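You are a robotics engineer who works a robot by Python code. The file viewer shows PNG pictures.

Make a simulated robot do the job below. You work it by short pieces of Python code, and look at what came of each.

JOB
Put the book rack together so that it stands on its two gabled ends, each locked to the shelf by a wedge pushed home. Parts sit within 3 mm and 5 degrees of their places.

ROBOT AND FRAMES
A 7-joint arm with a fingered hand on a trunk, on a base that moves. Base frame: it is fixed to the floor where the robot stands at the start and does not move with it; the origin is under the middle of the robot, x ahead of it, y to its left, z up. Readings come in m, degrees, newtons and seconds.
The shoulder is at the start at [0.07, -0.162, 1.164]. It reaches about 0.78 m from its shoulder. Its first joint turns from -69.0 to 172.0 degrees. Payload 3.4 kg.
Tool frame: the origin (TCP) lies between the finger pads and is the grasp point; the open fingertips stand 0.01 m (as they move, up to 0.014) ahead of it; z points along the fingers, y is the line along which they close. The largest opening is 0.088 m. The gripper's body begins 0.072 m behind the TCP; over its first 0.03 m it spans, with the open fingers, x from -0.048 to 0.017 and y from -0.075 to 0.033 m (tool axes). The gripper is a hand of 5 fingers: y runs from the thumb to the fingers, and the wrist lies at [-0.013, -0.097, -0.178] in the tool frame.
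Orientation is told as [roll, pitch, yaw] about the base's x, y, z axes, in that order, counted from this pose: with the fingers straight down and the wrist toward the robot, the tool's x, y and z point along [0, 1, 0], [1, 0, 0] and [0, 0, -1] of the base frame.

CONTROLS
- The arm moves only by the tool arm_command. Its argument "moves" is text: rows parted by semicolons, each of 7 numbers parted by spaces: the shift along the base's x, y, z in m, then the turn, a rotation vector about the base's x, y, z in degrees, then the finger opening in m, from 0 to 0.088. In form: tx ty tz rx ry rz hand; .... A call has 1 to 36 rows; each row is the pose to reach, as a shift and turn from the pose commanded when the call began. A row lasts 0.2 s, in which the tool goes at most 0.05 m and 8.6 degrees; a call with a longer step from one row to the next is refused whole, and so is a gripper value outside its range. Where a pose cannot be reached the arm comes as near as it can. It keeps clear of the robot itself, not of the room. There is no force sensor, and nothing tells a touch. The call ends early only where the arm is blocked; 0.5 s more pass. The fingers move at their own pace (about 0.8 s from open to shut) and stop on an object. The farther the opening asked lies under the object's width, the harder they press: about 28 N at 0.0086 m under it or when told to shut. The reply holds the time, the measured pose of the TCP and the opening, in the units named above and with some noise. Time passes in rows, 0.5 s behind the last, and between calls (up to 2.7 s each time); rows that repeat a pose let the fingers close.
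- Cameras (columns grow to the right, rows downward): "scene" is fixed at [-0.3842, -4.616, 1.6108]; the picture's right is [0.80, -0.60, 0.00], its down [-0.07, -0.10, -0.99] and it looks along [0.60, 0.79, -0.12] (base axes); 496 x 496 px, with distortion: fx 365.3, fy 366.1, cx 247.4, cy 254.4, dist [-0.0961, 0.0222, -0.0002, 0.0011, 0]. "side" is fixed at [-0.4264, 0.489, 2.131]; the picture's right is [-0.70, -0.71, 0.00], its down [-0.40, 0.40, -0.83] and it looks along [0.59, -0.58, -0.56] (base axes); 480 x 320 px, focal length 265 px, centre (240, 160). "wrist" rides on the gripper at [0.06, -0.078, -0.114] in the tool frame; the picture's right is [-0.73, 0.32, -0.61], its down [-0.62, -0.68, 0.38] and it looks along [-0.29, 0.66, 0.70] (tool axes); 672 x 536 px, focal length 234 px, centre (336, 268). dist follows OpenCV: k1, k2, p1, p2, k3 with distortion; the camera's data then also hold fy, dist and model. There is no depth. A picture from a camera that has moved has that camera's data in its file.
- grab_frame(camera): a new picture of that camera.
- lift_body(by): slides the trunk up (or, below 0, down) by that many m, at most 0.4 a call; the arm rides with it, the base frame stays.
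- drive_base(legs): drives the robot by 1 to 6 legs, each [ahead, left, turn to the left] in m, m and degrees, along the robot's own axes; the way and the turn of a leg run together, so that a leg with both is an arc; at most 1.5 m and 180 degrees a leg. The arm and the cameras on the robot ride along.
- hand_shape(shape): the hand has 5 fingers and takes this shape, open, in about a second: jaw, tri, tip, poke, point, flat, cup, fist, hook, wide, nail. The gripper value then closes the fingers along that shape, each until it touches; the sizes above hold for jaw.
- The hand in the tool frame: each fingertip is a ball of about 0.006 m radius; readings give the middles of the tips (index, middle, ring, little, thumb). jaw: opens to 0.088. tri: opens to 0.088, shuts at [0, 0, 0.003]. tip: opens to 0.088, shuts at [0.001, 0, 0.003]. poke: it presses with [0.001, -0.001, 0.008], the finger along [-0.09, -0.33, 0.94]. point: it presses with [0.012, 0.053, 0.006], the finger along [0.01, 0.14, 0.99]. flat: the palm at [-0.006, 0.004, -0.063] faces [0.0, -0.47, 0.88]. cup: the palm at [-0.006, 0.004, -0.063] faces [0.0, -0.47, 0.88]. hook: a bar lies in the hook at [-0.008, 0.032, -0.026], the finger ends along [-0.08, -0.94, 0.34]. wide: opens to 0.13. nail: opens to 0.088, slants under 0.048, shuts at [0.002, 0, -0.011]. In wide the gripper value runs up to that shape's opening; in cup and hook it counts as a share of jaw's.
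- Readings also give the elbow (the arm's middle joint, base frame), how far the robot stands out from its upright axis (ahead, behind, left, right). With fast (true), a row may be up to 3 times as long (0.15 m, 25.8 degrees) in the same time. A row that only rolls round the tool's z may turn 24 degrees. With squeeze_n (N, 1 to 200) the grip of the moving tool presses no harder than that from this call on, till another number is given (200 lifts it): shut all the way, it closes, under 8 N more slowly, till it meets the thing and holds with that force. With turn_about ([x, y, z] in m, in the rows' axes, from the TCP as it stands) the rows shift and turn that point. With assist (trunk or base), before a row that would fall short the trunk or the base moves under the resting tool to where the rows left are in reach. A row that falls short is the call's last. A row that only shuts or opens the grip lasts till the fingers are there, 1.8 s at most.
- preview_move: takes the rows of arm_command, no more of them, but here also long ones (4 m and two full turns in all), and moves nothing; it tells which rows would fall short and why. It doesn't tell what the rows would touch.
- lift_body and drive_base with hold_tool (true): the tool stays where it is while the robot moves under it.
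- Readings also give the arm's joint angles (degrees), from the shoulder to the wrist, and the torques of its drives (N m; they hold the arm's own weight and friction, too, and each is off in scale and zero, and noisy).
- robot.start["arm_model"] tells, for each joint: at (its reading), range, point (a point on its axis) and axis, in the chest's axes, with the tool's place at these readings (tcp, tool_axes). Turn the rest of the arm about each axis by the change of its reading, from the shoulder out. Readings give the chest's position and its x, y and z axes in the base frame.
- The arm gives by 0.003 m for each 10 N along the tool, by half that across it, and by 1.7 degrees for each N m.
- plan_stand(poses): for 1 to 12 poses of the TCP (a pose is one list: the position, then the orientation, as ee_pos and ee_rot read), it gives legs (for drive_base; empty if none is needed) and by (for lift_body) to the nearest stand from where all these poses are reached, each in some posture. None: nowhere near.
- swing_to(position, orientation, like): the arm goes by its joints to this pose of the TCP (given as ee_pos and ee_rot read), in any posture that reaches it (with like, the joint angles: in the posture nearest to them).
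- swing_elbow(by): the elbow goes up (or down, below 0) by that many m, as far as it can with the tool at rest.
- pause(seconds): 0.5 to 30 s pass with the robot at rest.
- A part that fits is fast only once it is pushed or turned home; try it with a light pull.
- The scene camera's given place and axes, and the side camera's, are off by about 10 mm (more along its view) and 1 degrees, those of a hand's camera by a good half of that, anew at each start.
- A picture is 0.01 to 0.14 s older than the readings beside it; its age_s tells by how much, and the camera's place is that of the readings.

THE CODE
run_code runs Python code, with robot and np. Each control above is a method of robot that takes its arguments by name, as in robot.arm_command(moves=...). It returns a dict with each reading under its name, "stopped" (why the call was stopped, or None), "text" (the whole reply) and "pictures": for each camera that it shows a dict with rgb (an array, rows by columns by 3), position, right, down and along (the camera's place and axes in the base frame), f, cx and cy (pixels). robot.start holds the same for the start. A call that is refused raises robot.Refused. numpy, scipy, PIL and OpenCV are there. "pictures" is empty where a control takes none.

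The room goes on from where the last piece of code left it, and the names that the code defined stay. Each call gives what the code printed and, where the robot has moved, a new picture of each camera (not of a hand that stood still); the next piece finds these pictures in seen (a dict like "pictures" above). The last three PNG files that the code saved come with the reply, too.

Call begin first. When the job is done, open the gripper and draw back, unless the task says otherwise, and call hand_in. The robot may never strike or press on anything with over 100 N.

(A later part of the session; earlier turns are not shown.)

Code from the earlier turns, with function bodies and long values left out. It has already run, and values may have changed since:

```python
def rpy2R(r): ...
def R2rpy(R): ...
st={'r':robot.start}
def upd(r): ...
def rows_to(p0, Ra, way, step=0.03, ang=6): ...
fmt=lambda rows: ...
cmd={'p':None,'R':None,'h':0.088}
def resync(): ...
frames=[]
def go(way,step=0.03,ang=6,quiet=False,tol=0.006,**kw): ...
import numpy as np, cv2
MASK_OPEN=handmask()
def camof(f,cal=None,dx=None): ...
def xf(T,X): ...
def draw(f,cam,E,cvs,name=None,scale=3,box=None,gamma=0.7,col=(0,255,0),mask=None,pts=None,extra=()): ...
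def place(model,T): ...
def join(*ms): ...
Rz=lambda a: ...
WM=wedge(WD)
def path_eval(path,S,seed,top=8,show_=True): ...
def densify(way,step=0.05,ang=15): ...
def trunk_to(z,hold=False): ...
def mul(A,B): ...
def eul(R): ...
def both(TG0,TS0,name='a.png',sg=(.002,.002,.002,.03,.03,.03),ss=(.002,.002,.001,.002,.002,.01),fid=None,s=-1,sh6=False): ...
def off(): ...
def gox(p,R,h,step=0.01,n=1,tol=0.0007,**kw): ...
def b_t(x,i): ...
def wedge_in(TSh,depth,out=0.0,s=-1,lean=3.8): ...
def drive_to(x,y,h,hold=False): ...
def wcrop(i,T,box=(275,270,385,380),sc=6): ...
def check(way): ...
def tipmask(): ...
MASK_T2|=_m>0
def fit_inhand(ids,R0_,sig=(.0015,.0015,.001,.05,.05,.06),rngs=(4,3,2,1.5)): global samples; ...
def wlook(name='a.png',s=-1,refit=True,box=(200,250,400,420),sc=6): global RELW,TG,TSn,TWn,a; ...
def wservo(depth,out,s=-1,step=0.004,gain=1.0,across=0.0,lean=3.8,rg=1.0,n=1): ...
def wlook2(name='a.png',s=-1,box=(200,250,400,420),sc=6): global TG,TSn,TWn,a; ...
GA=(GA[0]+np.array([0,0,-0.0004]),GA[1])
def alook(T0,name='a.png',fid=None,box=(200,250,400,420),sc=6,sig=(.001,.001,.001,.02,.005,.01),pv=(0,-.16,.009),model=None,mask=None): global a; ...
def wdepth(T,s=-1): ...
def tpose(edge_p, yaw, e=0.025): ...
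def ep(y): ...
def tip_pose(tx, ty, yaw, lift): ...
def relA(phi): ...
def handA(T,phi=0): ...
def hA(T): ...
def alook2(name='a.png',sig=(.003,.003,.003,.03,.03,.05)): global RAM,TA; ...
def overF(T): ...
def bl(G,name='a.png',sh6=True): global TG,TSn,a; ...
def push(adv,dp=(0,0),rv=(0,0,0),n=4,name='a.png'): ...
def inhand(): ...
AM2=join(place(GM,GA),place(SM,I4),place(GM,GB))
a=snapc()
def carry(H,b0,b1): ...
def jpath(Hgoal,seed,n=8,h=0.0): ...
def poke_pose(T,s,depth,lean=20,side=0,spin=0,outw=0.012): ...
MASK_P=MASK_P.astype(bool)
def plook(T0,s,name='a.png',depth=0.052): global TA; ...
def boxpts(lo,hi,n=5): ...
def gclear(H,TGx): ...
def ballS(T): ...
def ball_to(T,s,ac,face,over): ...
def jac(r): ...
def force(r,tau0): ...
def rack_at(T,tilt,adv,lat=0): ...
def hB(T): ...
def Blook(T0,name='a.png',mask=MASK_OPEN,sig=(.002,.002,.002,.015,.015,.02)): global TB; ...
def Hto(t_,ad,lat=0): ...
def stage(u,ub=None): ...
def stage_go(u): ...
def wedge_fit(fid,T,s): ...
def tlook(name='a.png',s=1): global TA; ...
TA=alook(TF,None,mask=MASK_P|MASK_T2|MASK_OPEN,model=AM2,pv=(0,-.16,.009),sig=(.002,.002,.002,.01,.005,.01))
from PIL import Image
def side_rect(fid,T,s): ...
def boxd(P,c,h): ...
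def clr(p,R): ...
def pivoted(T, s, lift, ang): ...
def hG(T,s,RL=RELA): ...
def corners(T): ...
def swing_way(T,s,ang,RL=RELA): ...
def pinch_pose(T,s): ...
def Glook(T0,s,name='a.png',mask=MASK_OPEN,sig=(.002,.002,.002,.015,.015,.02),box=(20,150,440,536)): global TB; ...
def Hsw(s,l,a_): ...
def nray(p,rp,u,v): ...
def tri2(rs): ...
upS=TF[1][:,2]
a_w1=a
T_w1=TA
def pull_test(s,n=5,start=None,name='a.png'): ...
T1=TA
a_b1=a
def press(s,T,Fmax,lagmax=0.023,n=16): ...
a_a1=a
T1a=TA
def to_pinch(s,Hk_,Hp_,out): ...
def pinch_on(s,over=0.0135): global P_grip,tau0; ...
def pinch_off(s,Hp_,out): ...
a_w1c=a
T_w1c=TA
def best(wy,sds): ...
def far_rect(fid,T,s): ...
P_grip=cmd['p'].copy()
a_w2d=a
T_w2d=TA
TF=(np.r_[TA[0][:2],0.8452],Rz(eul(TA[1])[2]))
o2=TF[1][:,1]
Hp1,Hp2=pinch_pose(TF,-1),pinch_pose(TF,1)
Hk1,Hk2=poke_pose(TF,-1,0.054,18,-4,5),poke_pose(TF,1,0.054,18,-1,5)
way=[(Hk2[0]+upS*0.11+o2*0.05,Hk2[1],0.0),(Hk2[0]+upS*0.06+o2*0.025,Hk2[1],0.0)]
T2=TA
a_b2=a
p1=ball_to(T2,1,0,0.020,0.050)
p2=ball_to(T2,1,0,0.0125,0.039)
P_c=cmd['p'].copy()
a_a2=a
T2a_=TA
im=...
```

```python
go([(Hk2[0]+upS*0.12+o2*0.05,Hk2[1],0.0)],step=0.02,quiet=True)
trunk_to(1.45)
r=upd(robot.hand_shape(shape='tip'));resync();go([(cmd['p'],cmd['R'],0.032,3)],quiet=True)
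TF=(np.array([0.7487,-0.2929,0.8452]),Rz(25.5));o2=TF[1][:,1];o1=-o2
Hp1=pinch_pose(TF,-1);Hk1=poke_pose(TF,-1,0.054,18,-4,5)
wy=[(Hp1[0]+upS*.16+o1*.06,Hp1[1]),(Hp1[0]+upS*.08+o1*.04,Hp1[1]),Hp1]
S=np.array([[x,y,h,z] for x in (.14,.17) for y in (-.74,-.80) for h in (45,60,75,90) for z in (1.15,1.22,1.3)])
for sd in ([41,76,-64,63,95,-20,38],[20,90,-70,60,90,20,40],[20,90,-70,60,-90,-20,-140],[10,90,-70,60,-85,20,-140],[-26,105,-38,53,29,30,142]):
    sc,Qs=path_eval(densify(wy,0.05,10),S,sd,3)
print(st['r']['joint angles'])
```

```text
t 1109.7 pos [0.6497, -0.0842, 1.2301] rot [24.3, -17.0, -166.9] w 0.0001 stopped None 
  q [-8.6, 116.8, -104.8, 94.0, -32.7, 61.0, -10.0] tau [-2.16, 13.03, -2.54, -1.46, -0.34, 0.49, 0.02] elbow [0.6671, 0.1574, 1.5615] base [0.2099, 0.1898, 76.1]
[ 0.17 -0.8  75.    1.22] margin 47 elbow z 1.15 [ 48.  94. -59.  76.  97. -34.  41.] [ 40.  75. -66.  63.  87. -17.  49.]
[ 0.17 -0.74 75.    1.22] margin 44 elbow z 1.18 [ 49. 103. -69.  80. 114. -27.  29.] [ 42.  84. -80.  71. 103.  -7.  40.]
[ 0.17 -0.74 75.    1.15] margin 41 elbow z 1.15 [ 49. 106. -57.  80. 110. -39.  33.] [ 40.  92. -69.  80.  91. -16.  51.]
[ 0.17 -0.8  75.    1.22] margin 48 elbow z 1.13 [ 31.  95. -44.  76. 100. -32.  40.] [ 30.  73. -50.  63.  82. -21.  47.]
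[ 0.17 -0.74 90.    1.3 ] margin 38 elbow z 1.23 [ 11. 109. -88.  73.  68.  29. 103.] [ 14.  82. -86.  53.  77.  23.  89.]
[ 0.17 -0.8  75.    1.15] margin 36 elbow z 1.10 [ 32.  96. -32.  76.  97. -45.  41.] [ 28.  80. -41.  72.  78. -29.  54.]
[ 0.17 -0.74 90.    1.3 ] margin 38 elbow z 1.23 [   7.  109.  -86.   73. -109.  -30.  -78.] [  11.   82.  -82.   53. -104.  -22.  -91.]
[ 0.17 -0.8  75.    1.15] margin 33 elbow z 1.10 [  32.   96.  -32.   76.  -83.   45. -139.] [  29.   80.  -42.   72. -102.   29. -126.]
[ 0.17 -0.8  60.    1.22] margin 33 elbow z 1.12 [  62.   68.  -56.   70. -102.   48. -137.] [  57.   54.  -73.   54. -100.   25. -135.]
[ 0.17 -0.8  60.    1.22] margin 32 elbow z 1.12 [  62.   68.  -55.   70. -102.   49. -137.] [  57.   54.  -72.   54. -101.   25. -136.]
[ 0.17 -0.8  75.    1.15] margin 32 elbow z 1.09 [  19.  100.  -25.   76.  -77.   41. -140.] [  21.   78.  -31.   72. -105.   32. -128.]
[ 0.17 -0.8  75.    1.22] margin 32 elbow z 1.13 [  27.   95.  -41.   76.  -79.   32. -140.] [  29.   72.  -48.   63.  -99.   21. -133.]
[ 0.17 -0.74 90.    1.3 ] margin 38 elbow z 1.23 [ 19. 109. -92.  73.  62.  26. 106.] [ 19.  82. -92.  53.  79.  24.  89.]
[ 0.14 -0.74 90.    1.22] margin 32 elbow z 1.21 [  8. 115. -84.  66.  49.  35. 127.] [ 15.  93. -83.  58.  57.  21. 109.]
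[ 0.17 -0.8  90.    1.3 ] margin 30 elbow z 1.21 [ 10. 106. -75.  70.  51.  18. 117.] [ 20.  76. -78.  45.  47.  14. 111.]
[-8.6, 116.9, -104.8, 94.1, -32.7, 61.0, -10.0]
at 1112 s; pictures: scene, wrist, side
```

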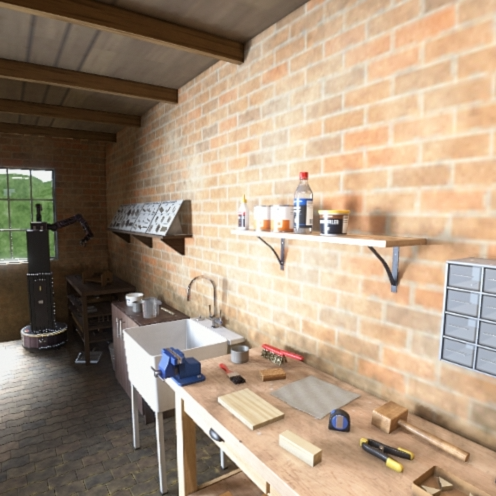

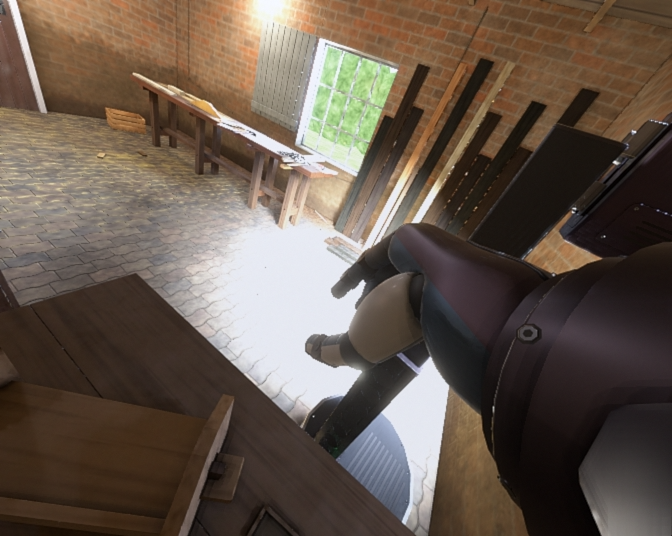

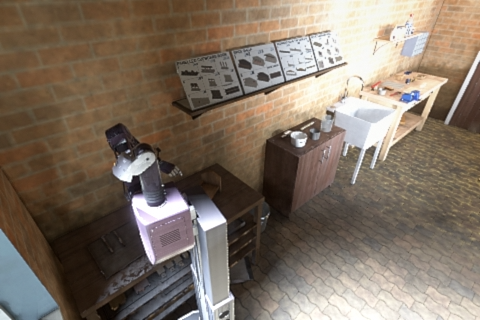

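```python
drive_to(0.07,0.10,76);drive_to(0.07,-0.75,76);trunk_to(1.38)
b1=np.array(st['r']['robot x, y, heading']);b0=np.array([0.17,-0.75,90.])
Hg=carry((Hp1[0]+upS*.25+o1*.06,Hp1[1]),b0,b1);print(Hg[0],R2rpy(Hg[1]))
way=jpath(Hg,[19,109,-92,73,62,26,106],n=10,h=0.032);check(way)
print('wrist',[np.round(xf(w[:2],np.array([-.013,-.097,-.178])),2).tolist() for w in way])
```

```text
t 1114.4 pos [0.5073, -0.1727, 1.2317] rot [24.3, -17.0, -166.8] w 0.0306 stopped None 
  q [-8.6, 116.9, -104.9, 94.0, -32.6, 61.0, -10.1] tau [-1.23, 12.13, -2.35, -1.97, -0.28, 0.56, 0.01] elbow [0.5287, 0.0712, 1.5635] base [0.068, 0.1021, 76.3]
t 1119.4 pos [0.5053, -1.0192, 1.231] rot [24.3, -17.0, -166.9] w 0.0306 stopped None 
  q [-8.6, 117.0, -104.9, 94.1, -32.7, 61.0, -10.1] tau [-1.19, 12.1, -2.72, -2.02, -0.25, 0.43, -0.01] elbow [0.5237, -0.7783, 1.5645] base [0.0624, -0.7462, 76.1]
t 1120.9 pos [0.506, -1.02, 1.1638] rot [24.3, -17.0, -166.9] w 0.0306 stopped None 
  q [-8.9, 116.6, -104.8, 94.1, -32.5, 60.7, -10.1] tau [-1.42, 12.14, -2.36, -1.99, -0.29, 0.47, 0.07] elbow [0.5245, -0.7786, 1.4922] base [0.0624, -0.7461, 76.1]
[ 0.7823 -0.6768  1.13  ] [30.   0.  11.6]
goal q [ 17. 110. -89.  74.  60.  25. 108.] [0.]
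[[0.518, -0.989, 1.135], [0.543, -0.956, 1.109], [0.568, -0.921, 1.089], [0.595, -0.883, 1.075], [0.623, -0.844, 1.068], [0.653, -0.805, 1.067], [0.683, -0.767, 1.074], [0.716, -0.732, 1.087], [0.749, -0.701, 1.106], [0.782, -0.677, 1.13]]
[ 0.06 -0.75 76.1   1.38] margin 22 elbow z 1.46 [-23. 114. -99.  91. -22.  59. -18.] [ 15. 110. -87.  74.  62.  26. 107.]
[[-23. 114. -99.  91. -22.  59. -18.]
 [-18. 115. -97.  91.  -8.  54.  -1.]
 [-12. 114. -96.  88.   4.  50.  19.]
 [ -5. 113. -94.  84.  16.  46.  38.]
 [  1. 113. -93.  82.  28.  40.  57.]
 [  7. 112. -91.  78.  41.  35.  76.]
 [ 12. 111. -89.  76.  54.  29.  95.]]
would fall short: row 30 (row 30: joint 6 at its end (1 is at the shoulder); short by 0.015 m and 317.0 degrees; another posture of the arm reaches the last pose; with assist the robot looks for a place from which the rows are in reach)
wrist [[0.62, -0.89, 1.28], [0.63, -0.88, 1.28], [0.64, -0.87, 1.27], [0.65, -0.86, 1.27], [0.66, -0.85, 1.27], [0.67, -0.84, 1.27], [0.68, -0.83, 1.27], [0.69, -0.82, 1.27], [0.7, -0.8, 1.27], [0.71, -0.79, 1.28]]
at 1121 s; pictures: scene, wrist, side
```

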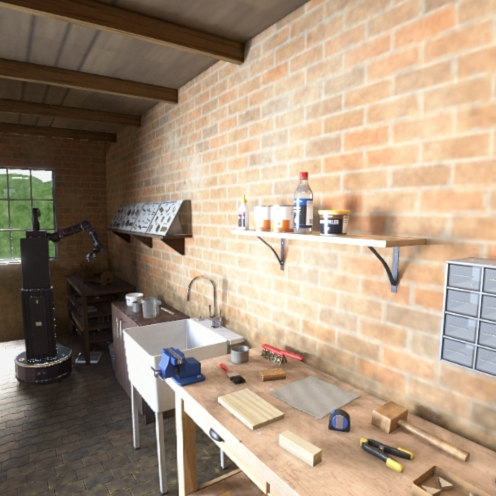

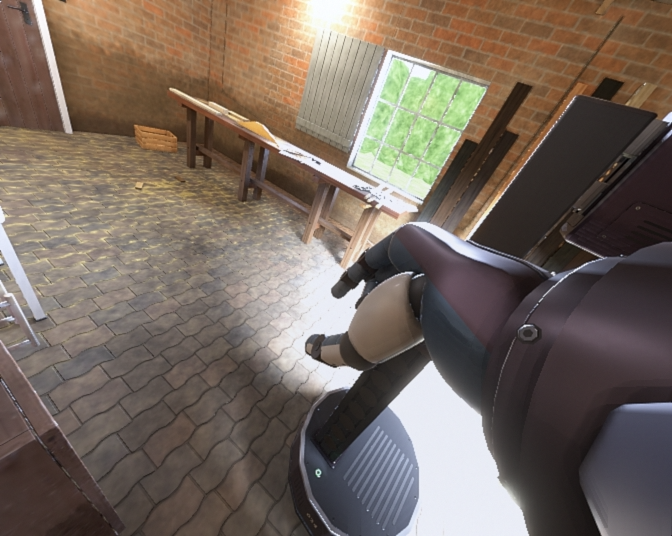

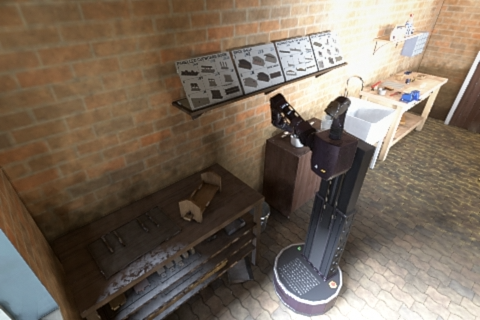

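```python
for part in (way[:5],way[5:]):
    pv=robot.preview_move(moves=fmt(rows_to(cmd['p'],cmd['R'],part,0.04,7)))['text'].split('\n')[0];print(pv)
    assert 'every row' in pv
    go(part,step=0.04,ang=7)
trunk_to(1.31)
drive_to(0.065,-0.75,90)
```

```text
every row is in reach
pos [0.6258, -0.8418, 1.0684] rot [7.6, 24.2, 106.8] w 0.0306 err mm [2.5 2.4 0.6] deg [-0.   0.1 -0.1] q [0.9, 114.7, -95.3, 87.2, 17.3, 41.0, 46.1] tau [-0.46, 13.69, -0.29, -2.24, 0.09, 0.16, 0.04]
every row is in reach
pos [0.7823, -0.6752, 1.128] rot [29.9, 0.1, 11.7] w 0.0306 err mm [ 0.   1.6 -2. ] deg [-0.1  0.1  0.1] q [14.0, 111.9, -87.4, 77.8, 68.1, 24.9, 101.0] tau [0.84, 14.54, 1.64, -2.8, 0.34, 0.22, 0.01]
t 1130.6 pos [0.781, -0.6757, 1.0556] rot [29.9, 0.1, 11.7] w 0.0306 stopped None 
  q [15.2, 112.5, -87.6, 78.2, 66.4, 24.4, 102.2] tau [0.91, 13.49, 1.58, -3.38, 0.31, 0.36, -0.01] elbow [0.5232, -0.8102, 1.3986] base [0.0624, -0.7461, 76.1]
t 1132.3 pos [0.7476, -0.5111, 1.0552] rot [30.0, 0.1, 25.6] w 0.0306 stopped None 
  q [15.2, 112.4, -87.7, 78.1, 66.4, 24.4, 102.2] tau [0.83, 13.63, 1.72, -2.97, 0.33, 0.32, -0.01] elbow [0.5274, -0.7031, 1.3941] base [0.0713, -0.7518, 89.8]
at 1132 s; pictures: scene, wrist, side
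```

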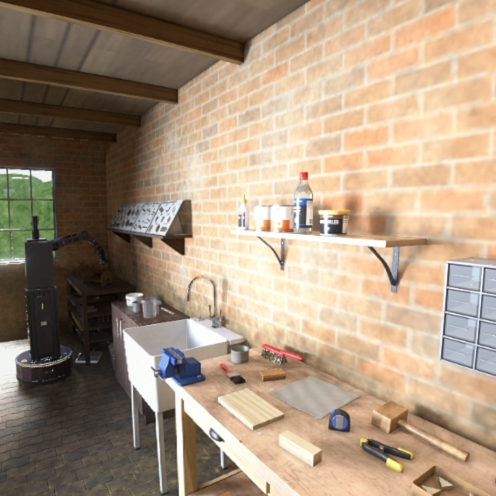

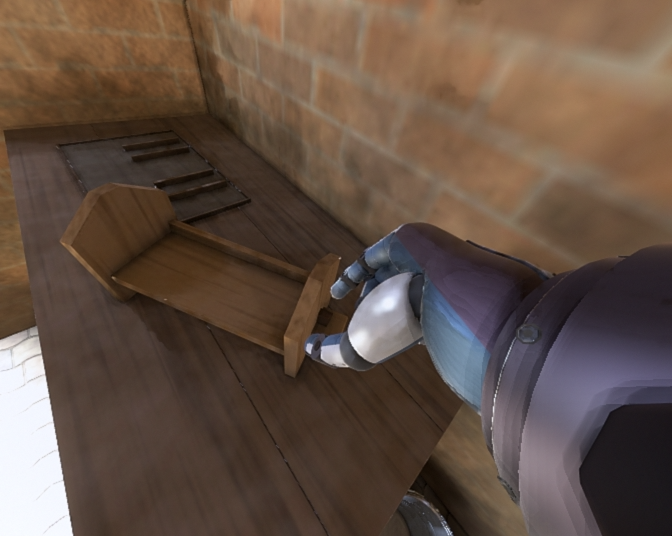

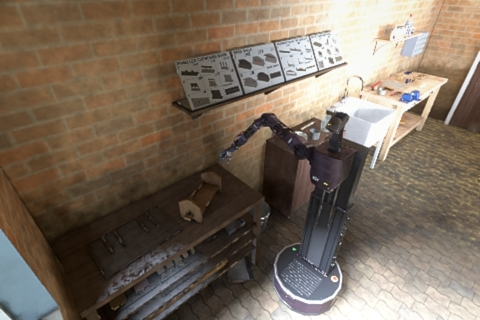

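```python
drive_to(0.17,-0.75,89.8)
way=[(Hp1[0]+upS*.08+o1*.04,Hp1[1],0.032),(Hp1[0]+upS*.022+o1*.014,Hp1[1],0.032)]
check(way+[(Hp1[0],Hp1[1],0.032)])
go(way,step=0.02)
tlook('b.png',s=-1);a_w1d=a;T_w1d=TA
both(mul(TA,GA),TA,None,sg=(.001,.001,.001,.02,.01,.01),ss=(.001,.001,.001,.02,.004,.01),fid=a,s=-1,sh6=True)
Image.fromarray(np.hstack([far_rect(a_w1,T_w1,-1),far_rect(a_w1c,T_w1c,-1),far_rect(a_w1d,T_w1d,-1),far_rect(a_w2d,T_w2d,1)])).save('a.png')
```

```text
t 1134.2 pos [0.8452, -0.5094, 1.0544] rot [30.0, 0.1, 25.6] w 0.0306 stopped None 
  q [15.3, 112.4, -87.7, 78.2, 66.5, 24.3, 102.1] tau [0.61, 13.94, 1.84, -3.4, 0.23, 0.32, 0.06] elbow [0.6276, -0.7025, 1.3951] base [0.1684, -0.7512, 89.9]
[ 0.17 -0.75 89.9   1.31] margin 35 elbow z 1.23 [ 15. 111. -87.  75.  63.  25. 106.] [ 16.  80. -85.  50.  71.  21.  94.]
[[ 15. 111. -87.  75.  63.  25. 106.]
 [ 18. 103. -90.  71.  68.  23. 100.]
 [ 18.  95. -91.  64.  72.  24.  96.]
 [ 17.  90. -90.  60.  74.  23.  93.]
 [ 16.  84. -88.  54.  74.  23.  93.]
 [ 16.  80. -85.  50.  71.  21.  94.]]
every row is in reach
pos [0.8304, -0.4675, 0.9018] rot [30.0, 0.1, 25.6] w 0.0306 err mm [-1.9  0.8 -0.2] deg [-0.   0.1  0.1] q [19.6, 85.9, -92.2, 57.7, 79.5, 23.0, 87.3] tau [1.98, 14.02, 1.66, -2.5, 0.31, 0.34, -0.01]
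assembly [ 0.7474 -0.2909  0.8458] [ 0.02 -0.05 25.61] px 0.21 n 572
   tips (across, from face, over tenon) [[21.0, 25.1, 34.9], [-23.9, 26.4, 35.7]] w 0.0306 feet z [0.8004 0.8005] lag [-1.9  0.8 -0.2]
fit px 0.14/0.16 n 248/293 | mortise off: across -0.42 up -1.28 gap 1.81 mm | tilt(top inward+) -0.03 yaw 0.05 roll 0.22 | shelf [ 0.7467 -0.2893  0.8459] [-0.14 -0.12 25.48] sd [0.08 0.11 0.1 ] [0.17 0.57 0.41]
at 1137 s; pictures: scene, wrist, side, b.png, a.png
```

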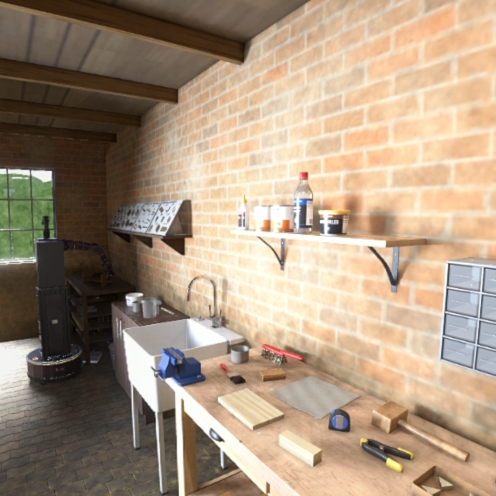

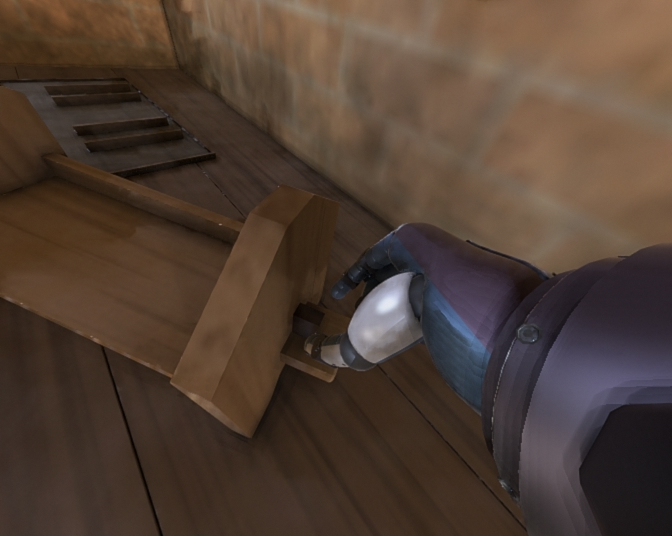

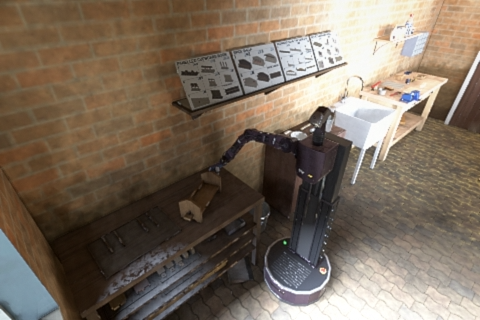

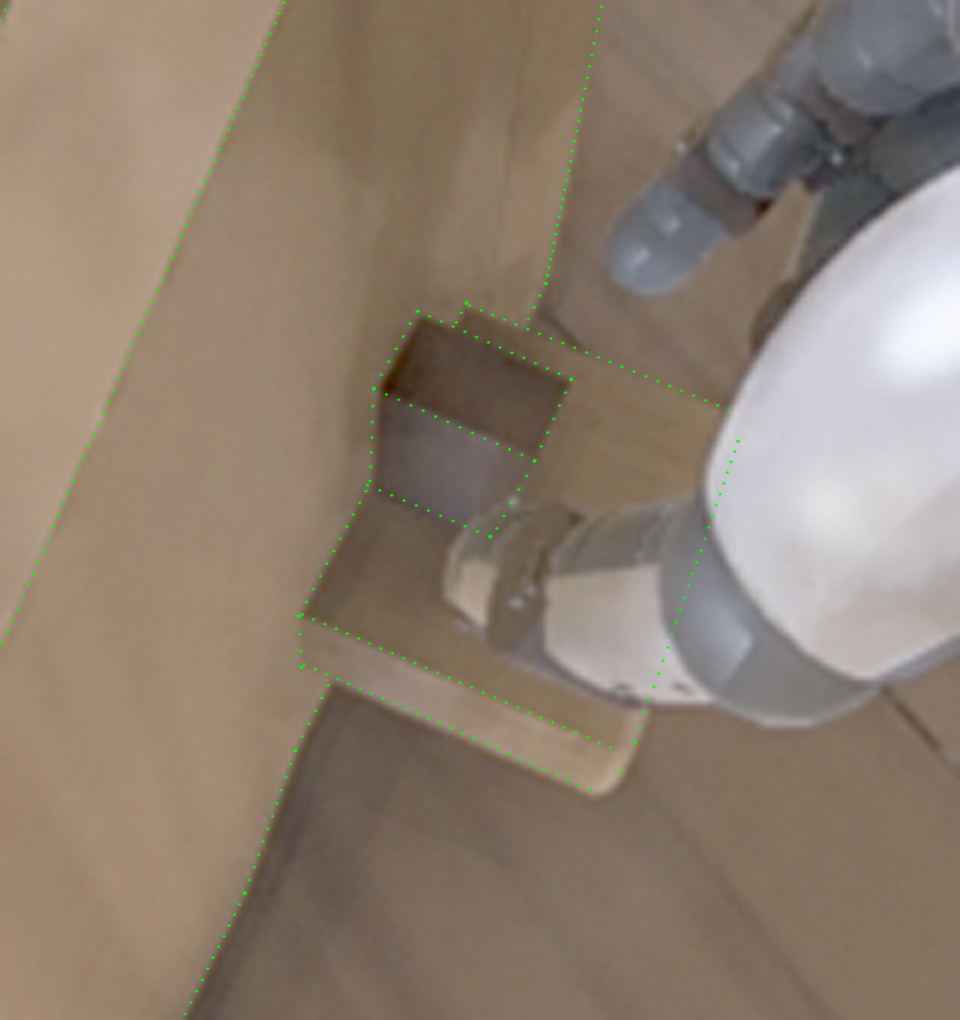

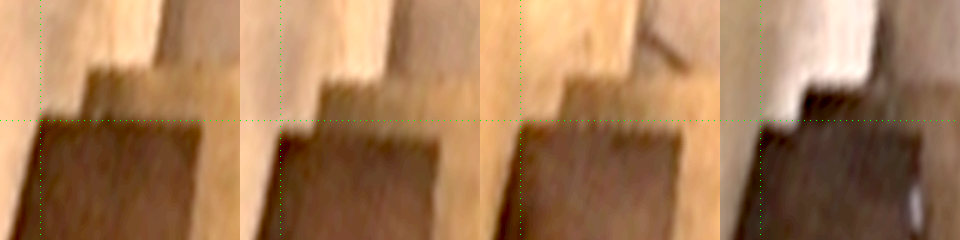

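```python
pinch_on(-1)
go([(cmd['p'],cmd['R'],0.0,3)],squeeze_n=16,quiet=True);tlook(None,s=-1);tau0=np.array(st['r']['joint torques'])
fr=[(a,TA)]
for k in range(3):
    go([(cmd['p']+upS*0.0022,cmd['R'],0.0,2)],step=0.003,quiet=True);tlook(None,s=-1);fr.append((a,TA));print('   F',np.round(force(st['r'],tau0),1))
Image.fromarray(np.hstack([far_rect(f_,T_,-1) for f_,T_ in fr])).save('a.png')
```

```text
assembly [ 0.7474 -0.2908  0.8452] [ 0.02  0.03 25.65] px 0.22 n 554
   tips (across, from face, over tenon) [[23.0, 11.1, 13.6], [-21.9, 12.3, 14.4]] w 0.0306 feet z [0.7998 0.7999] lag [-1.   0.6 -1.1]
assembly [ 0.7474 -0.2905  0.8452] [ 0.04  0.06 25.67] px 0.21 n 545
   tips (across, from face, over tenon) [[9.6, 10.9, 15.3], [-9.2, 12.4, 14.5]] w 0.007 feet z [0.7997 0.7999] lag [-1.3  0.6 -1.3]
assembly [ 0.7473 -0.2907  0.8454] [ 0.05  0.07 25.67] px 0.20 n 550
   tips (across, from face, over tenon) [[9.5, 10.9, 15.4], [-9.3, 12.4, 14.5]] w 0.0062 feet z [0.7998 0.8001] lag [-1.4  0.4 -1.1]
assembly [ 0.7471 -0.2915  0.8447] [ 0.01  0.03 25.58] px 0.20 n 549
   tips (across, from face, over tenon) [[9.7, 10.9, 15.8], [-9.1, 12.4, 15.0]] w 0.0059 feet z [0.7992 0.7993] lag [-1.3  0.2 -2.8]
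   F [-1.6 -0.2 -2.2]
assembly [ 0.748  -0.2922  0.8469] [-0.49  0.04 25.67] px 0.21 n 545
   tips (across, from face, over tenon) [[9.5, 10.7, 16.1], [-9.3, 12.2, 15.2]] w 0.0059 feet z [0.8028 0.8001] lag [-1.1 -0.3 -0.4]
   F [-0.6 -0.8 -2.5]
assembly [ 0.7477 -0.2912  0.8485] [-0.87  0.05 25.67] px 0.22 n 548
   tips (across, from face, over tenon) [[9.6, 10.8, 16.1], [-9.2, 12.3, 15.2]] w 0.0059 feet z [0.8055 0.8007] lag [-1.2  0.5  0.1]
   F [-1.3 -0.8 -2.6]
at 1145 s; pictures: scene, wrist, side, a.png
```

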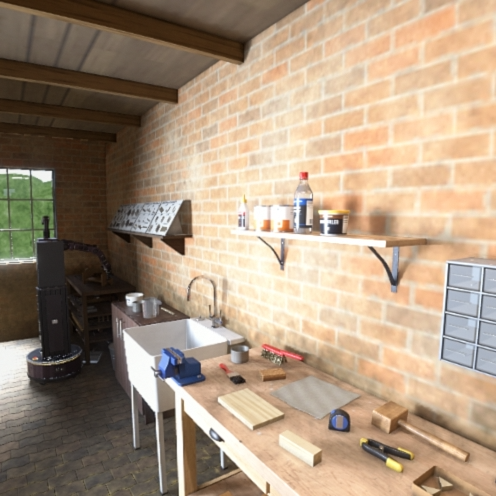

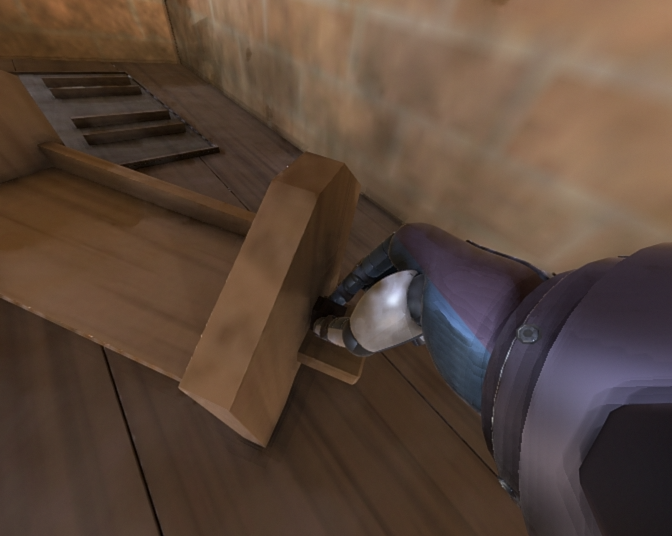

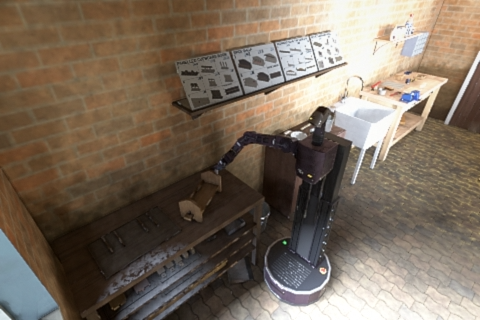

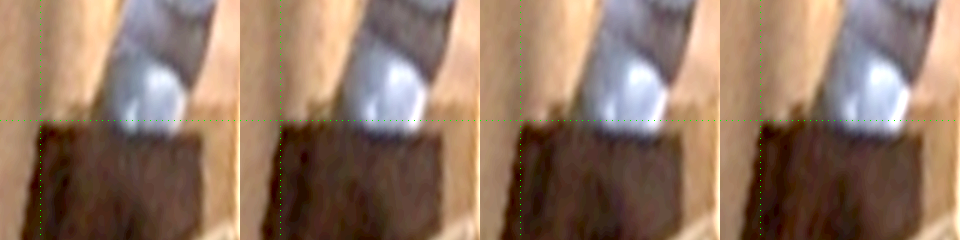

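```python
go([(P_grip+upS*0.0005,cmd['R'],0.0,2)],step=0.0012,quiet=True);tlook(None,s=-1)
go([(cmd['p'],cmd['R'],0.032,4)],squeeze_n=200,quiet=True)
go([(Hp1[0]+upS*.022+o1*.014,Hp1[1],0.032)],step=0.006,quiet=True);tlook('b.png',s=-1);a_w1e=a;T_w1e=TA
go([(Hp1[0]+upS*.08+o1*.04,Hp1[1],0.032),(Hp1[0]+upS*.17+o1*.06,Hp1[1],0.032)],step=0.02,quiet=True)
go([(np.array([0.72,-0.50,1.10]),Hp1[1],0.032)],step=0.03)
TA=alook(TF,None,mask=MASK_P|MASK_T2|MASK_OPEN,model=AM2,pv=(0,0,.009),sig=(.002,.002,.002,.01,.005,.01))
m=join(place(AM2,TA),place(WM,wedge_in(TA,0.052,s=-1)),place(WM,wedge_in(TA,0.052,s=1)));draw(frames[a],camof(frames[a]),m[0],m[1],'a.png',box=(30,150,390,430),scale=3,gamma=0.55)
print('feet z',np.round(xf(TA,np.array([[x,y,-.0454] for x in (-.075,.075) for y in (-.159,.159)]))[:,2],4),corners(TA))
Image.fromarray(np.hstack([far_rect(a_w1,T_w1,-1),far_rect(a_w1c,T_w1c,-1),far_rect(a_w1d,T_w1d,-1),far_rect(a_w1e,T_w1e,-1)])).save('c.png')
```

```text
assembly [ 0.7479 -0.2932  0.846 ] [ 0.05  0.01 25.55] px 0.20 n 547
   tips (across, from face, over tenon) [[9.5, 10.4, 16.0], [-9.3, 12.0, 15.1]] w 0.0059 feet z [0.8005 0.8008] lag [-1.  -1.7  0. ]
assembly [ 0.7483 -0.2934  0.8455] [-0.03 -0.09 25.61] px 0.21 n 569
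   tips (across, from face, over tenon) [[20.8, 25.3, 37.3], [-24.2, 25.4, 36.1]] w 0.0316 feet z [0.8002 0.8   ] lag [-0.4 -1.3  1.2]
pos [0.7179, -0.5017, 1.1012] rot [30.0, 0.0, 25.4] w 0.0316 err mm [-2.1 -1.7  1.2] deg [ 0.   0.  -0.1] q [18.3, 130.4, -84.3, 117.1, 123.3, 19.6, 42.3] tau [-0.07, 11.23, 2.47, -2.07, 0.0, 0.45, 0.08]
assembly [ 0.7493 -0.2921  0.8451] [-0.06 -0.21 25.4 ] px 0.18 n 299
feet z [0.7996 0.7992 0.8001 0.7998] [[0.754, -0.476], [0.889, -0.412], [0.61, -0.172], [0.745, -0.108], [0.84, -0.484], [0.658, -0.101]]
at 1155 s; pictures: scene, wrist, side, b.png, a.png, c.png
```

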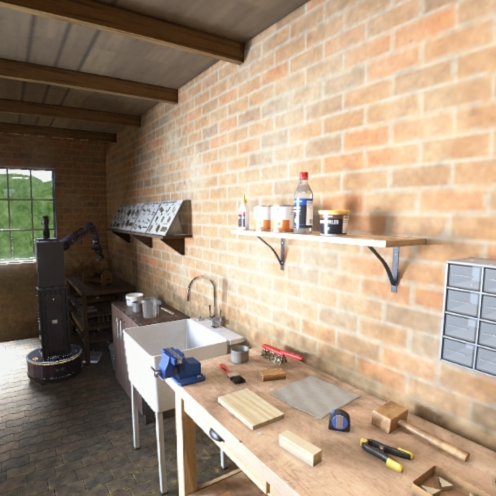

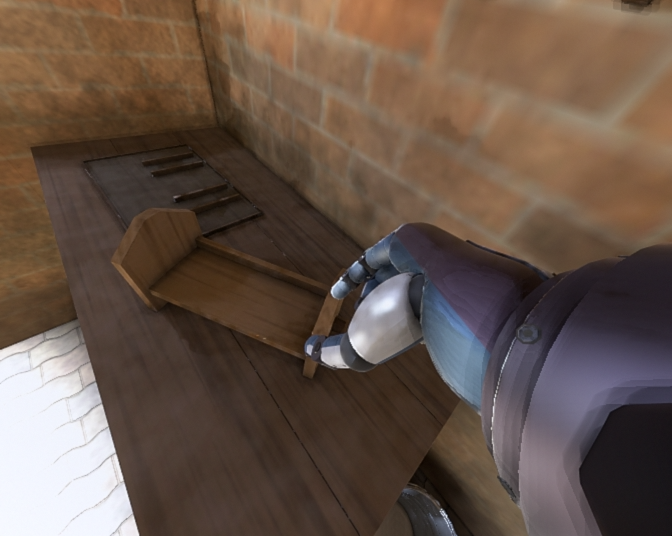

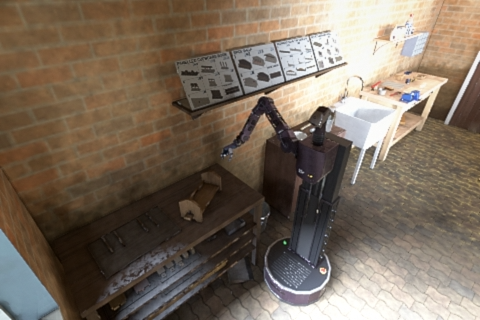

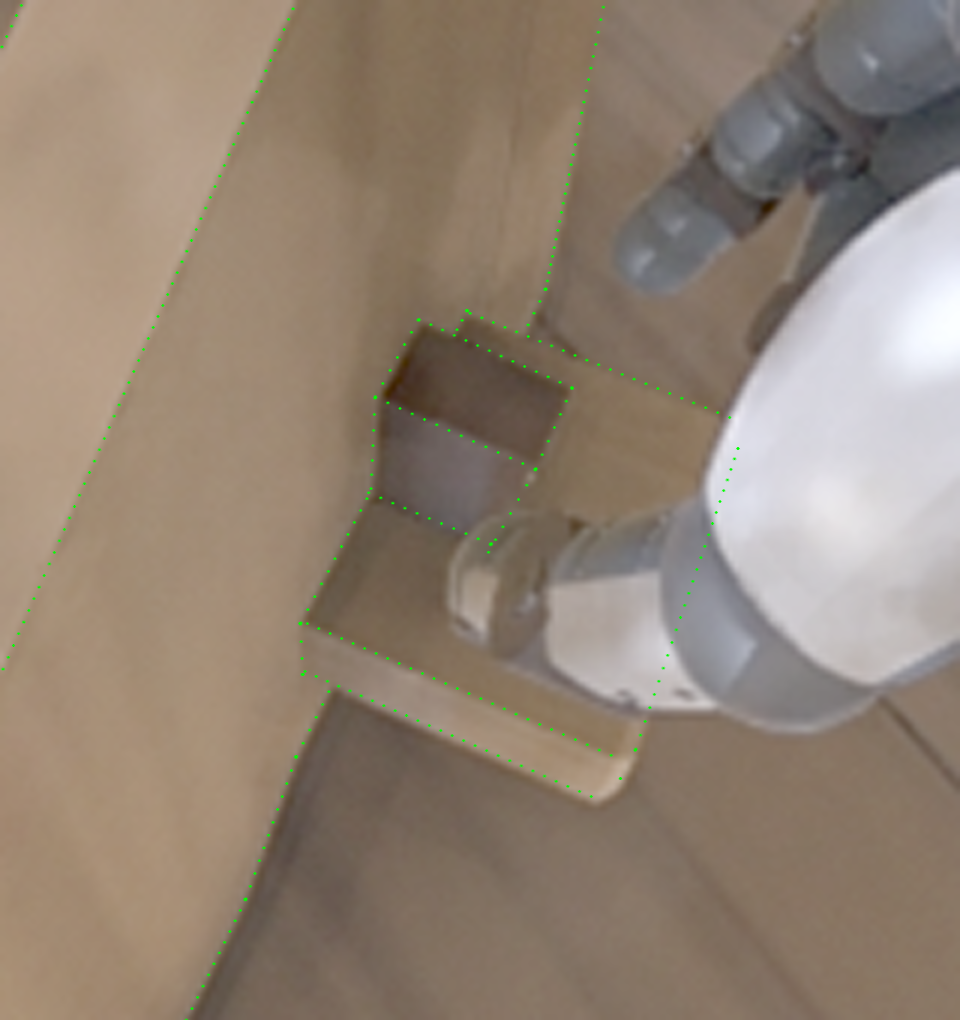

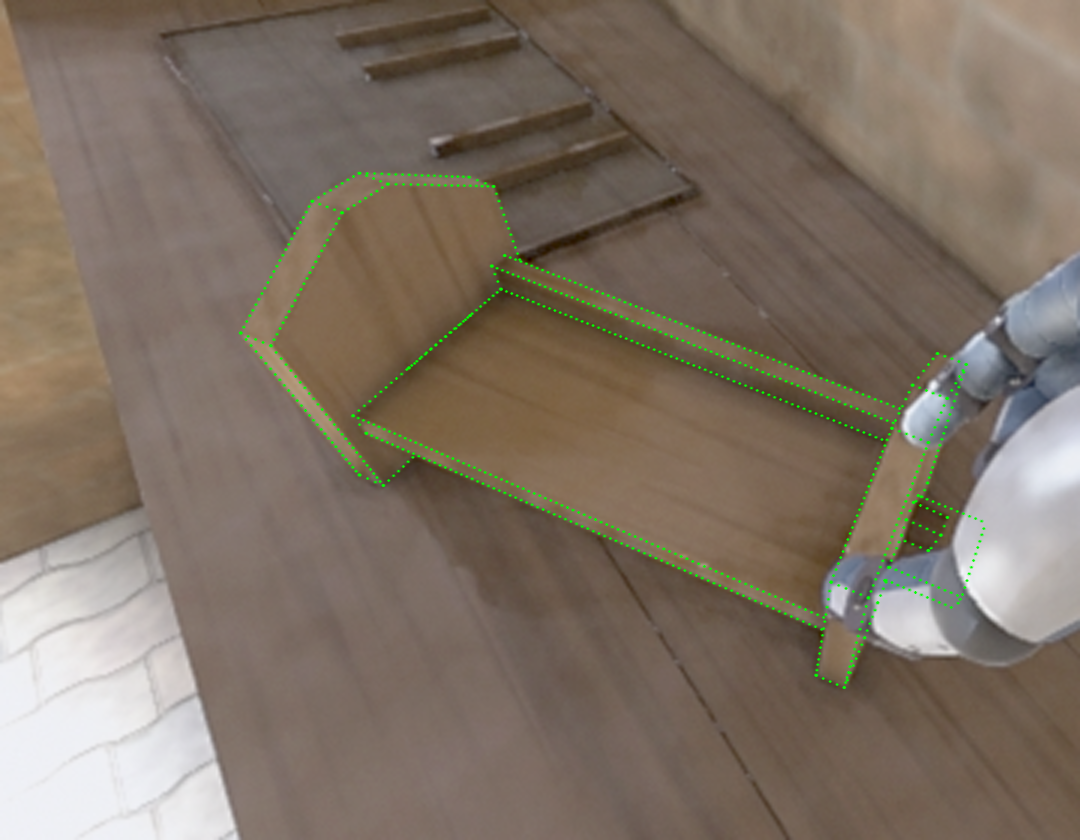

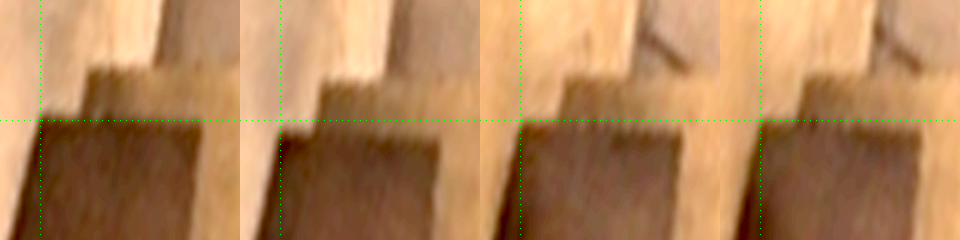

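```python
TF=(np.array([0.7483,-0.2930,0.8452]),Rz(25.55));o1=-TF[1][:,1];Hk1=poke_pose(TF,-1,0.054,18,-4,5)
r=upd(robot.hand_shape(shape='poke'));resync();cmd['h']=0.0;upd(robot.pause(seconds=1))
way=[(Hk1[0]+upS*0.17+o1*0.05,Hk1[1],0.0),(Hk1[0]+upS*0.12+o1*0.04,Hk1[1],0.0),(Hk1[0]+upS*0.06+o1*0.025,Hk1[1],0.0)]
check(way+[(Hk1[0]+upS*0.008,Hk1[1],0.0),(Hk1[0]-upS*0.02,Hk1[1],0.0)])
print('wrist',[np.round(xf(w[:2],np.array([-.013,-.097,-.178])),2).tolist() for w in way])
```

```text
[ 0.17 -0.75 89.9   1.31] margin 9 elbow z 1.21 [ 16. 130. -83. 116. 121.  20.  46.] [ -1.  78. -63.  68. 151.  40.   6.]
[[ 16. 130. -83. 116. 121.  20.  46.]
 [  7. 126. -81. 111. 132.  30.  40.]
 [ -1. 121. -78. 105. 141.  37.  34.]
 [ -6. 115. -74.  97. 150.  41.  28.]
 [ -6. 111. -72.  95. 152.  43.  25.]
 [ -6. 106. -71.  92. 153.  43.  22.]
 [ -4. 100. -70.  89. 154.  43.  17.]
 [ -3.  95. -69.  84. 154.  43.  14.]
 [ -1.  89. -68.  80. 155.  43.  10.]
 [  0.  84. -66.  75. 154.  42.   6.]
 [ -1.  78. -63.  68. 151.  40.   6.]]
every row is in reach
wrist [[0.72, -0.62, 1.18], [0.72, -0.61, 1.13], [0.71, -0.59, 1.07]]
at 1157 s; pictures: scene, wrist, side
```

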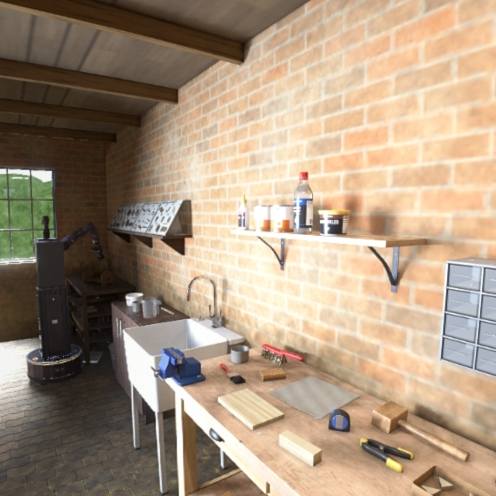

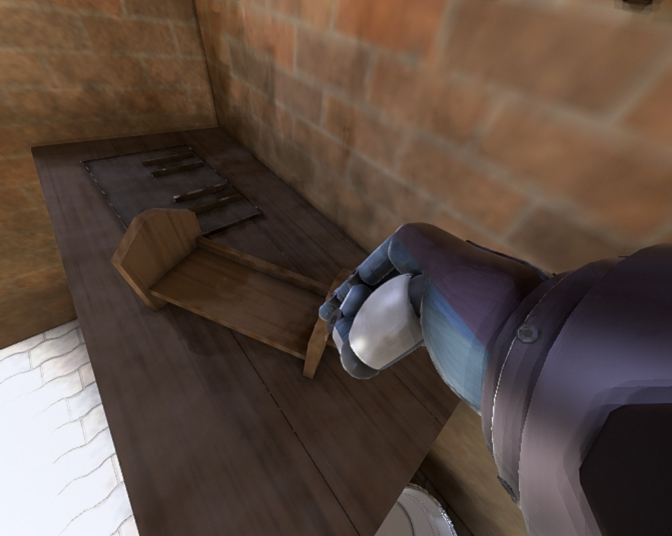

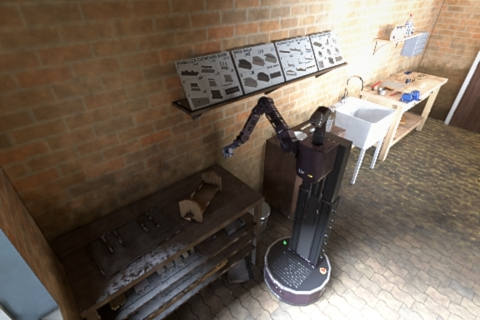

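```python
drive_to(0.168,-0.751,72)
check(way+[(Hk1[0]+upS*0.008,Hk1[1],0.0),(Hk1[0]-upS*0.02,Hk1[1],0.0)])
go(way,step=0.025,ang=5)
assert not st['r']['bad']
plook(TF,-1,None);T1n=TA;a_b1n=a
p1=ball_to(T1n,-1,0,0.020,0.050);p2=ball_to(T1n,-1,0,0.0125,0.039)
go([(p1,cmd['R'],0.0),(p2,cmd['R'],0.0)],step=0.008);plook(T1n,-1,None)
go([(ball_to(TA,-1,0,0.0115,0.033),cmd['R'],0.0)],step=0.003,quiet=True);plook(T1n,-1,None)
tau0=np.array(st['r']['joint torques']);P_c=cmd['p'].copy()
```

```text
t 1159.0 pos [0.7671, -0.6822, 1.1001] rot [30.0, 0.1, 7.4] w 0.0 stopped None 
  q [18.1, 130.3, -84.2, 117.2, 123.4, 19.8, 42.2] tau [-0.58, 10.72, 2.23, -1.86, 0.09, 0.51, 0.03] elbow [0.5659, -0.8609, 1.4773] base [0.166, -0.7525, 71.9]
[ 0.17 -0.75 71.9   1.31] margin -99 elbow z 1.33 [ 16. 129. -83. 116. 122.  20.  46.] [-66. 115.  -0.  88. 164.  43.   9.]
[[ 16. 129. -83. 116. 122.  20.  46.]
 [ -0. 126. -69. 114. 136.  28.  36.]
 [-15. 124. -55. 110. 147.  34.  30.]
 [-30. 124. -41. 104. 155.  38.  25.]
 [-43. 124. -27.  97. 162.  40.  19.]
 [-49. 120. -19.  94. 163.  41.  13.]
 [-56. 115. -10.  91. 164.  41.   8.]
 [-66. 115.  -0.  88. 164.  43.   9.]]
would fall short: row 8, 9, 10, 11 (row 8: joint 1, 5 at its end (1 is at the shoulder); short by 0.03 m and 0.0 degrees; another posture of the arm reaches the last pose; with assist the robot looks for a place from which the rows are in reach)
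!! stopped None ['out of reach, approached as far as the arm can: row 13 (row 13: joint 1, 5 at its end (1 is at the shoulder); short by 0.009 m and 0.0 degrees)'] {'out of reach, approached as far as the arm can': 'row 13 (row 13: joint 1, 5 at its end (1 is at the shoulder); short by 0.009 m and 0.0 degrees)'}
pos [0.8403, -0.4877, 0.9808] rot [25.0, -20.2, 11.5] w 0.0 err mm [ 3.9 -7.1 28.9] deg [ 0.  -0.3 -0. ] q [-64.4, 114.4, -2.6, 90.3, 163.7, 44.4, 7.5] tau [7.03, 4.88, 2.22, -2.04, -0.17, 0.52, 0.09]
Traceback (most recent call last):
  File "code282", line 4, in <module>
    assert not st['r']['bad']
           ^^^^^^^^^^^^^^^^^^
AssertionError
at 1163 s; pictures: scene, wrist, side
```

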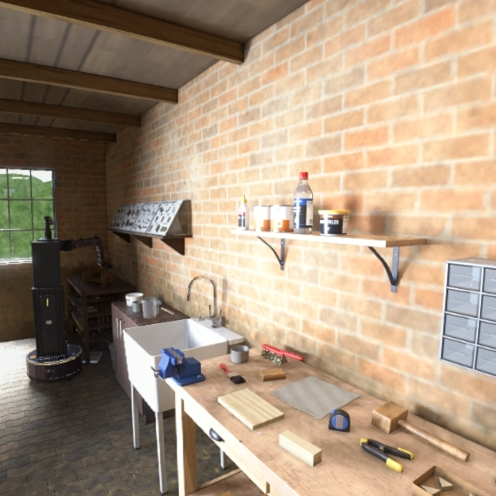

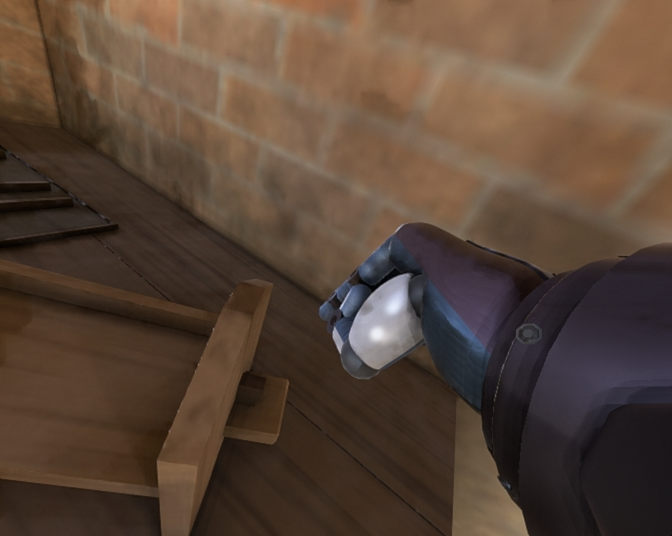

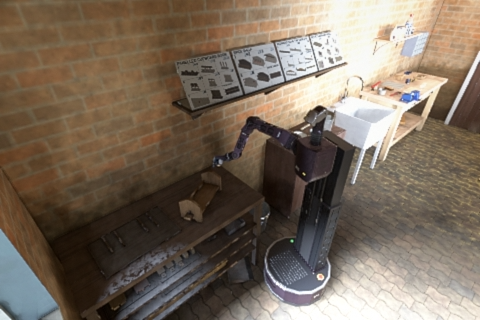

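```python
wb=[(np.array([0.82,-0.53,1.07]),Hk1[1],0.0),(np.array([0.767,-0.66,1.10]),rpy2R([28,-8,9]),0.0)]
pv=robot.preview_move(moves=fmt(rows_to(cmd['p'],cmd['R'],wb,0.025,5)))['text'].split('\n')[0];print(pv)
assert 'every row' in pv
go(wb,step=0.025,ang=5)
b1=np.array(st['r']['robot x, y, heading'])
for h in (90,100,110):
    Hs0=carry((cmd['p'],cmd['R']),b1,np.array([b1[0],b1[1],h]));print(h,np.round(Hs0[0],2))
    wy=[Hs0]+[w[:2] for w in way]+[(Hk1[0]-upS*0.02,Hk1[1])]
    path_eval(densify(wy,0.04,8),np.array([[b1[0],b1[1],h,1.31]]),st['r']['joint angles'],1)
```

```text
every row is in reach
pos [0.7665, -0.661, 1.1003] rot [28.1, -7.8, 9.1] w 0.0 err mm [-0.5 -1.   0.3] deg [0.1 0.2 0.1] q [2.3, 130.8, -76.9, 121.8, 132.9, 36.3, 34.9] tau [1.18, 11.19, 1.37, -1.75, 0.06, 0.6, 0.04]
90 [ 0.71 -0.48  1.1 ]
[ 0.17 -0.75 90.    1.31] margin 10 elbow z 1.21 [  5. 128. -77. 120. 136.  34.  31.] [ -1.  76. -63.  66. 150.  39.   6.]
100 [ 0.65 -0.39  1.1 ]
[  0.17  -0.75 100.     1.31] margin 12 elbow z 1.23 [  5. 128. -77. 120. 136.  34.  31.] [ -1.  80. -85.  63. 152.  45.  31.]
110 [ 0.58 -0.31  1.1 ]
[  0.17  -0.75 110.     1.31] margin 10 elbow z 1.22 [  5. 128. -77. 120. 135.  34.  31.] [-19.  77. -82.  58. 153.  48.  49.]
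at 1166 s; pictures: scene, wrist, side
```

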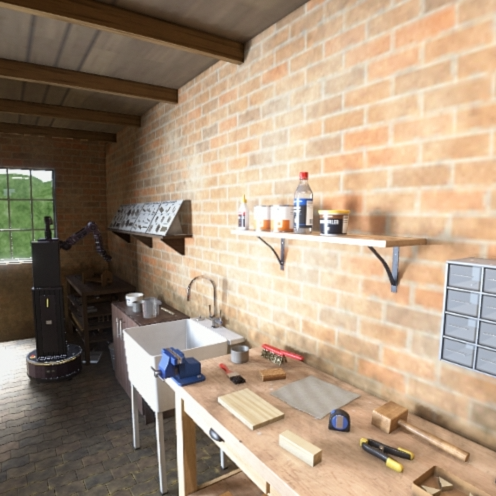

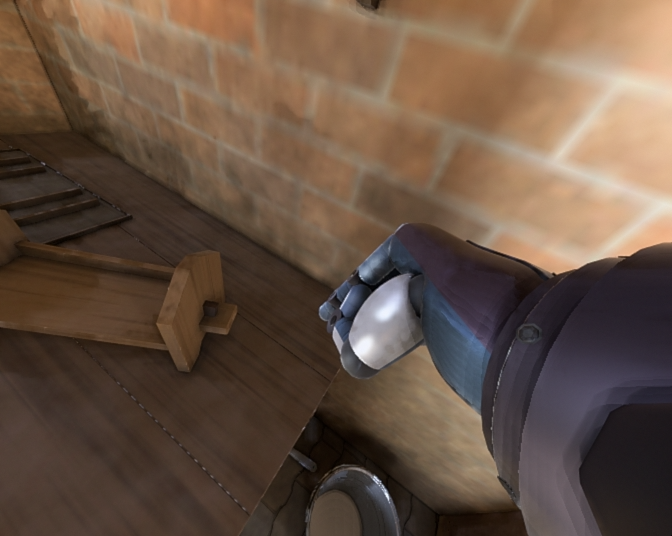

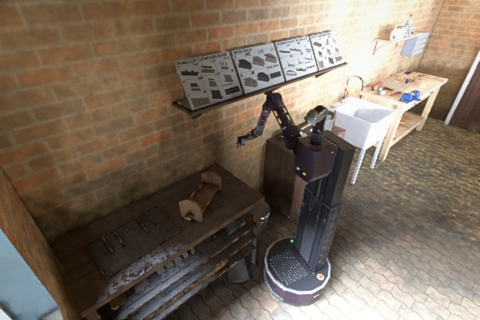

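```python
drive_to(0.166,-0.7525,98)
full=way+[(Hk1[0]+upS*0.008,Hk1[1],0.0),(Hk1[0]-upS*0.02,Hk1[1],0.0)]
pv=robot.preview_move(moves=fmt(rows_to(cmd['p'],cmd['R'],full,0.03,6)))['text'].split('\n')[0];print(pv)
assert 'every row' in pv
go(way,step=0.025,ang=5)
assert not st['r']['bad']
plook(TF,-1,None);T1n=TA;a_b1n=a
p1=ball_to(T1n,-1,0,0.020,0.050);p2=ball_to(T1n,-1,0,0.0125,0.039)
go([(p1,cmd['R'],0.0),(p2,cmd['R'],0.0)],step=0.008);plook(T1n,-1,None)
go([(ball_to(TA,-1,0,0.0115,0.033),cmd['R'],0.0)],step=0.003,quiet=True);plook(T1n,-1,None)
tau0=np.array(st['r']['joint torques']);P_c=cmd['p'].copy()
```

```text
t 1167.9 pos [0.6662, -0.4063, 1.1006] rot [28.1, -7.8, 35.2] w 0.0 stopped None 
  q [2.3, 130.7, -77.0, 121.7, 132.9, 36.3, 34.9] tau [1.86, 10.71, 1.28, -1.47, 0.01, 0.64, 0.06] elbow [0.5666, -0.6235, 1.4853] base [0.1656, -0.7452, 97.7]
every row is in reach
pos [0.8368, -0.4798, 0.9523] rot [24.9, -20.0, 11.6] w 0.0 err mm [0.4 0.8 0.4] deg [-0.1 -0.1  0.1] q [3.3, 97.2, -91.1, 84.2, 150.7, 49.3, 31.6] tau [0.77, 14.3, 0.58, -1.85, 0.17, 0.72, 0.01]
assembly [ 0.7481 -0.2927  0.8461] [-0.09  0.03 25.45] px 0.18 n 577
   ball: across 1.7 | from gable face 37.0 | over tenon 86.12 | tip in tool [0.002, 0.0012, 0.0031] | lag up 0.4 tau [0.77, 14.3, 0.58, -1.85, 0.17, 0.72, 0.01]
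pos [0.8249, -0.458, 0.9031] rot [25.0, -19.9, 11.6] w 0.0 err mm [ 0.6  1.3 -1.6] deg [-0.   0.   0.1] q [4.8, 88.5, -88.5, 77.0, 153.7, 48.6, 26.0] tau [1.21, 14.27, 0.88, -1.67, 0.13, 0.73, -0.02]
assembly [ 0.7483 -0.2923  0.8456] [-0.05 -0.04 25.45] px 0.19 n 701
   ball: across 0.4 | from gable face 12.5 | over tenon 38.47 | tip in tool [0.002, 0.0012, 0.0031] | lag up -1.6 tau [1.21, 14.27, 0.88, -1.67, 0.13, 0.73, -0.02]
assembly [ 0.748  -0.293   0.8454] [ 0.11 -0.01 25.49] px 0.16 n 625
   ball: across -0.3 | from gable face 11.5 | over tenon 33.91 | tip in tool [0.002, 0.0012, 0.0031] | lag up -1.4 tau [1.27, 13.38, 0.86, -1.7, 0.12, 0.7, -0.01]
at 1174 s; pictures: scene, wrist, side
```

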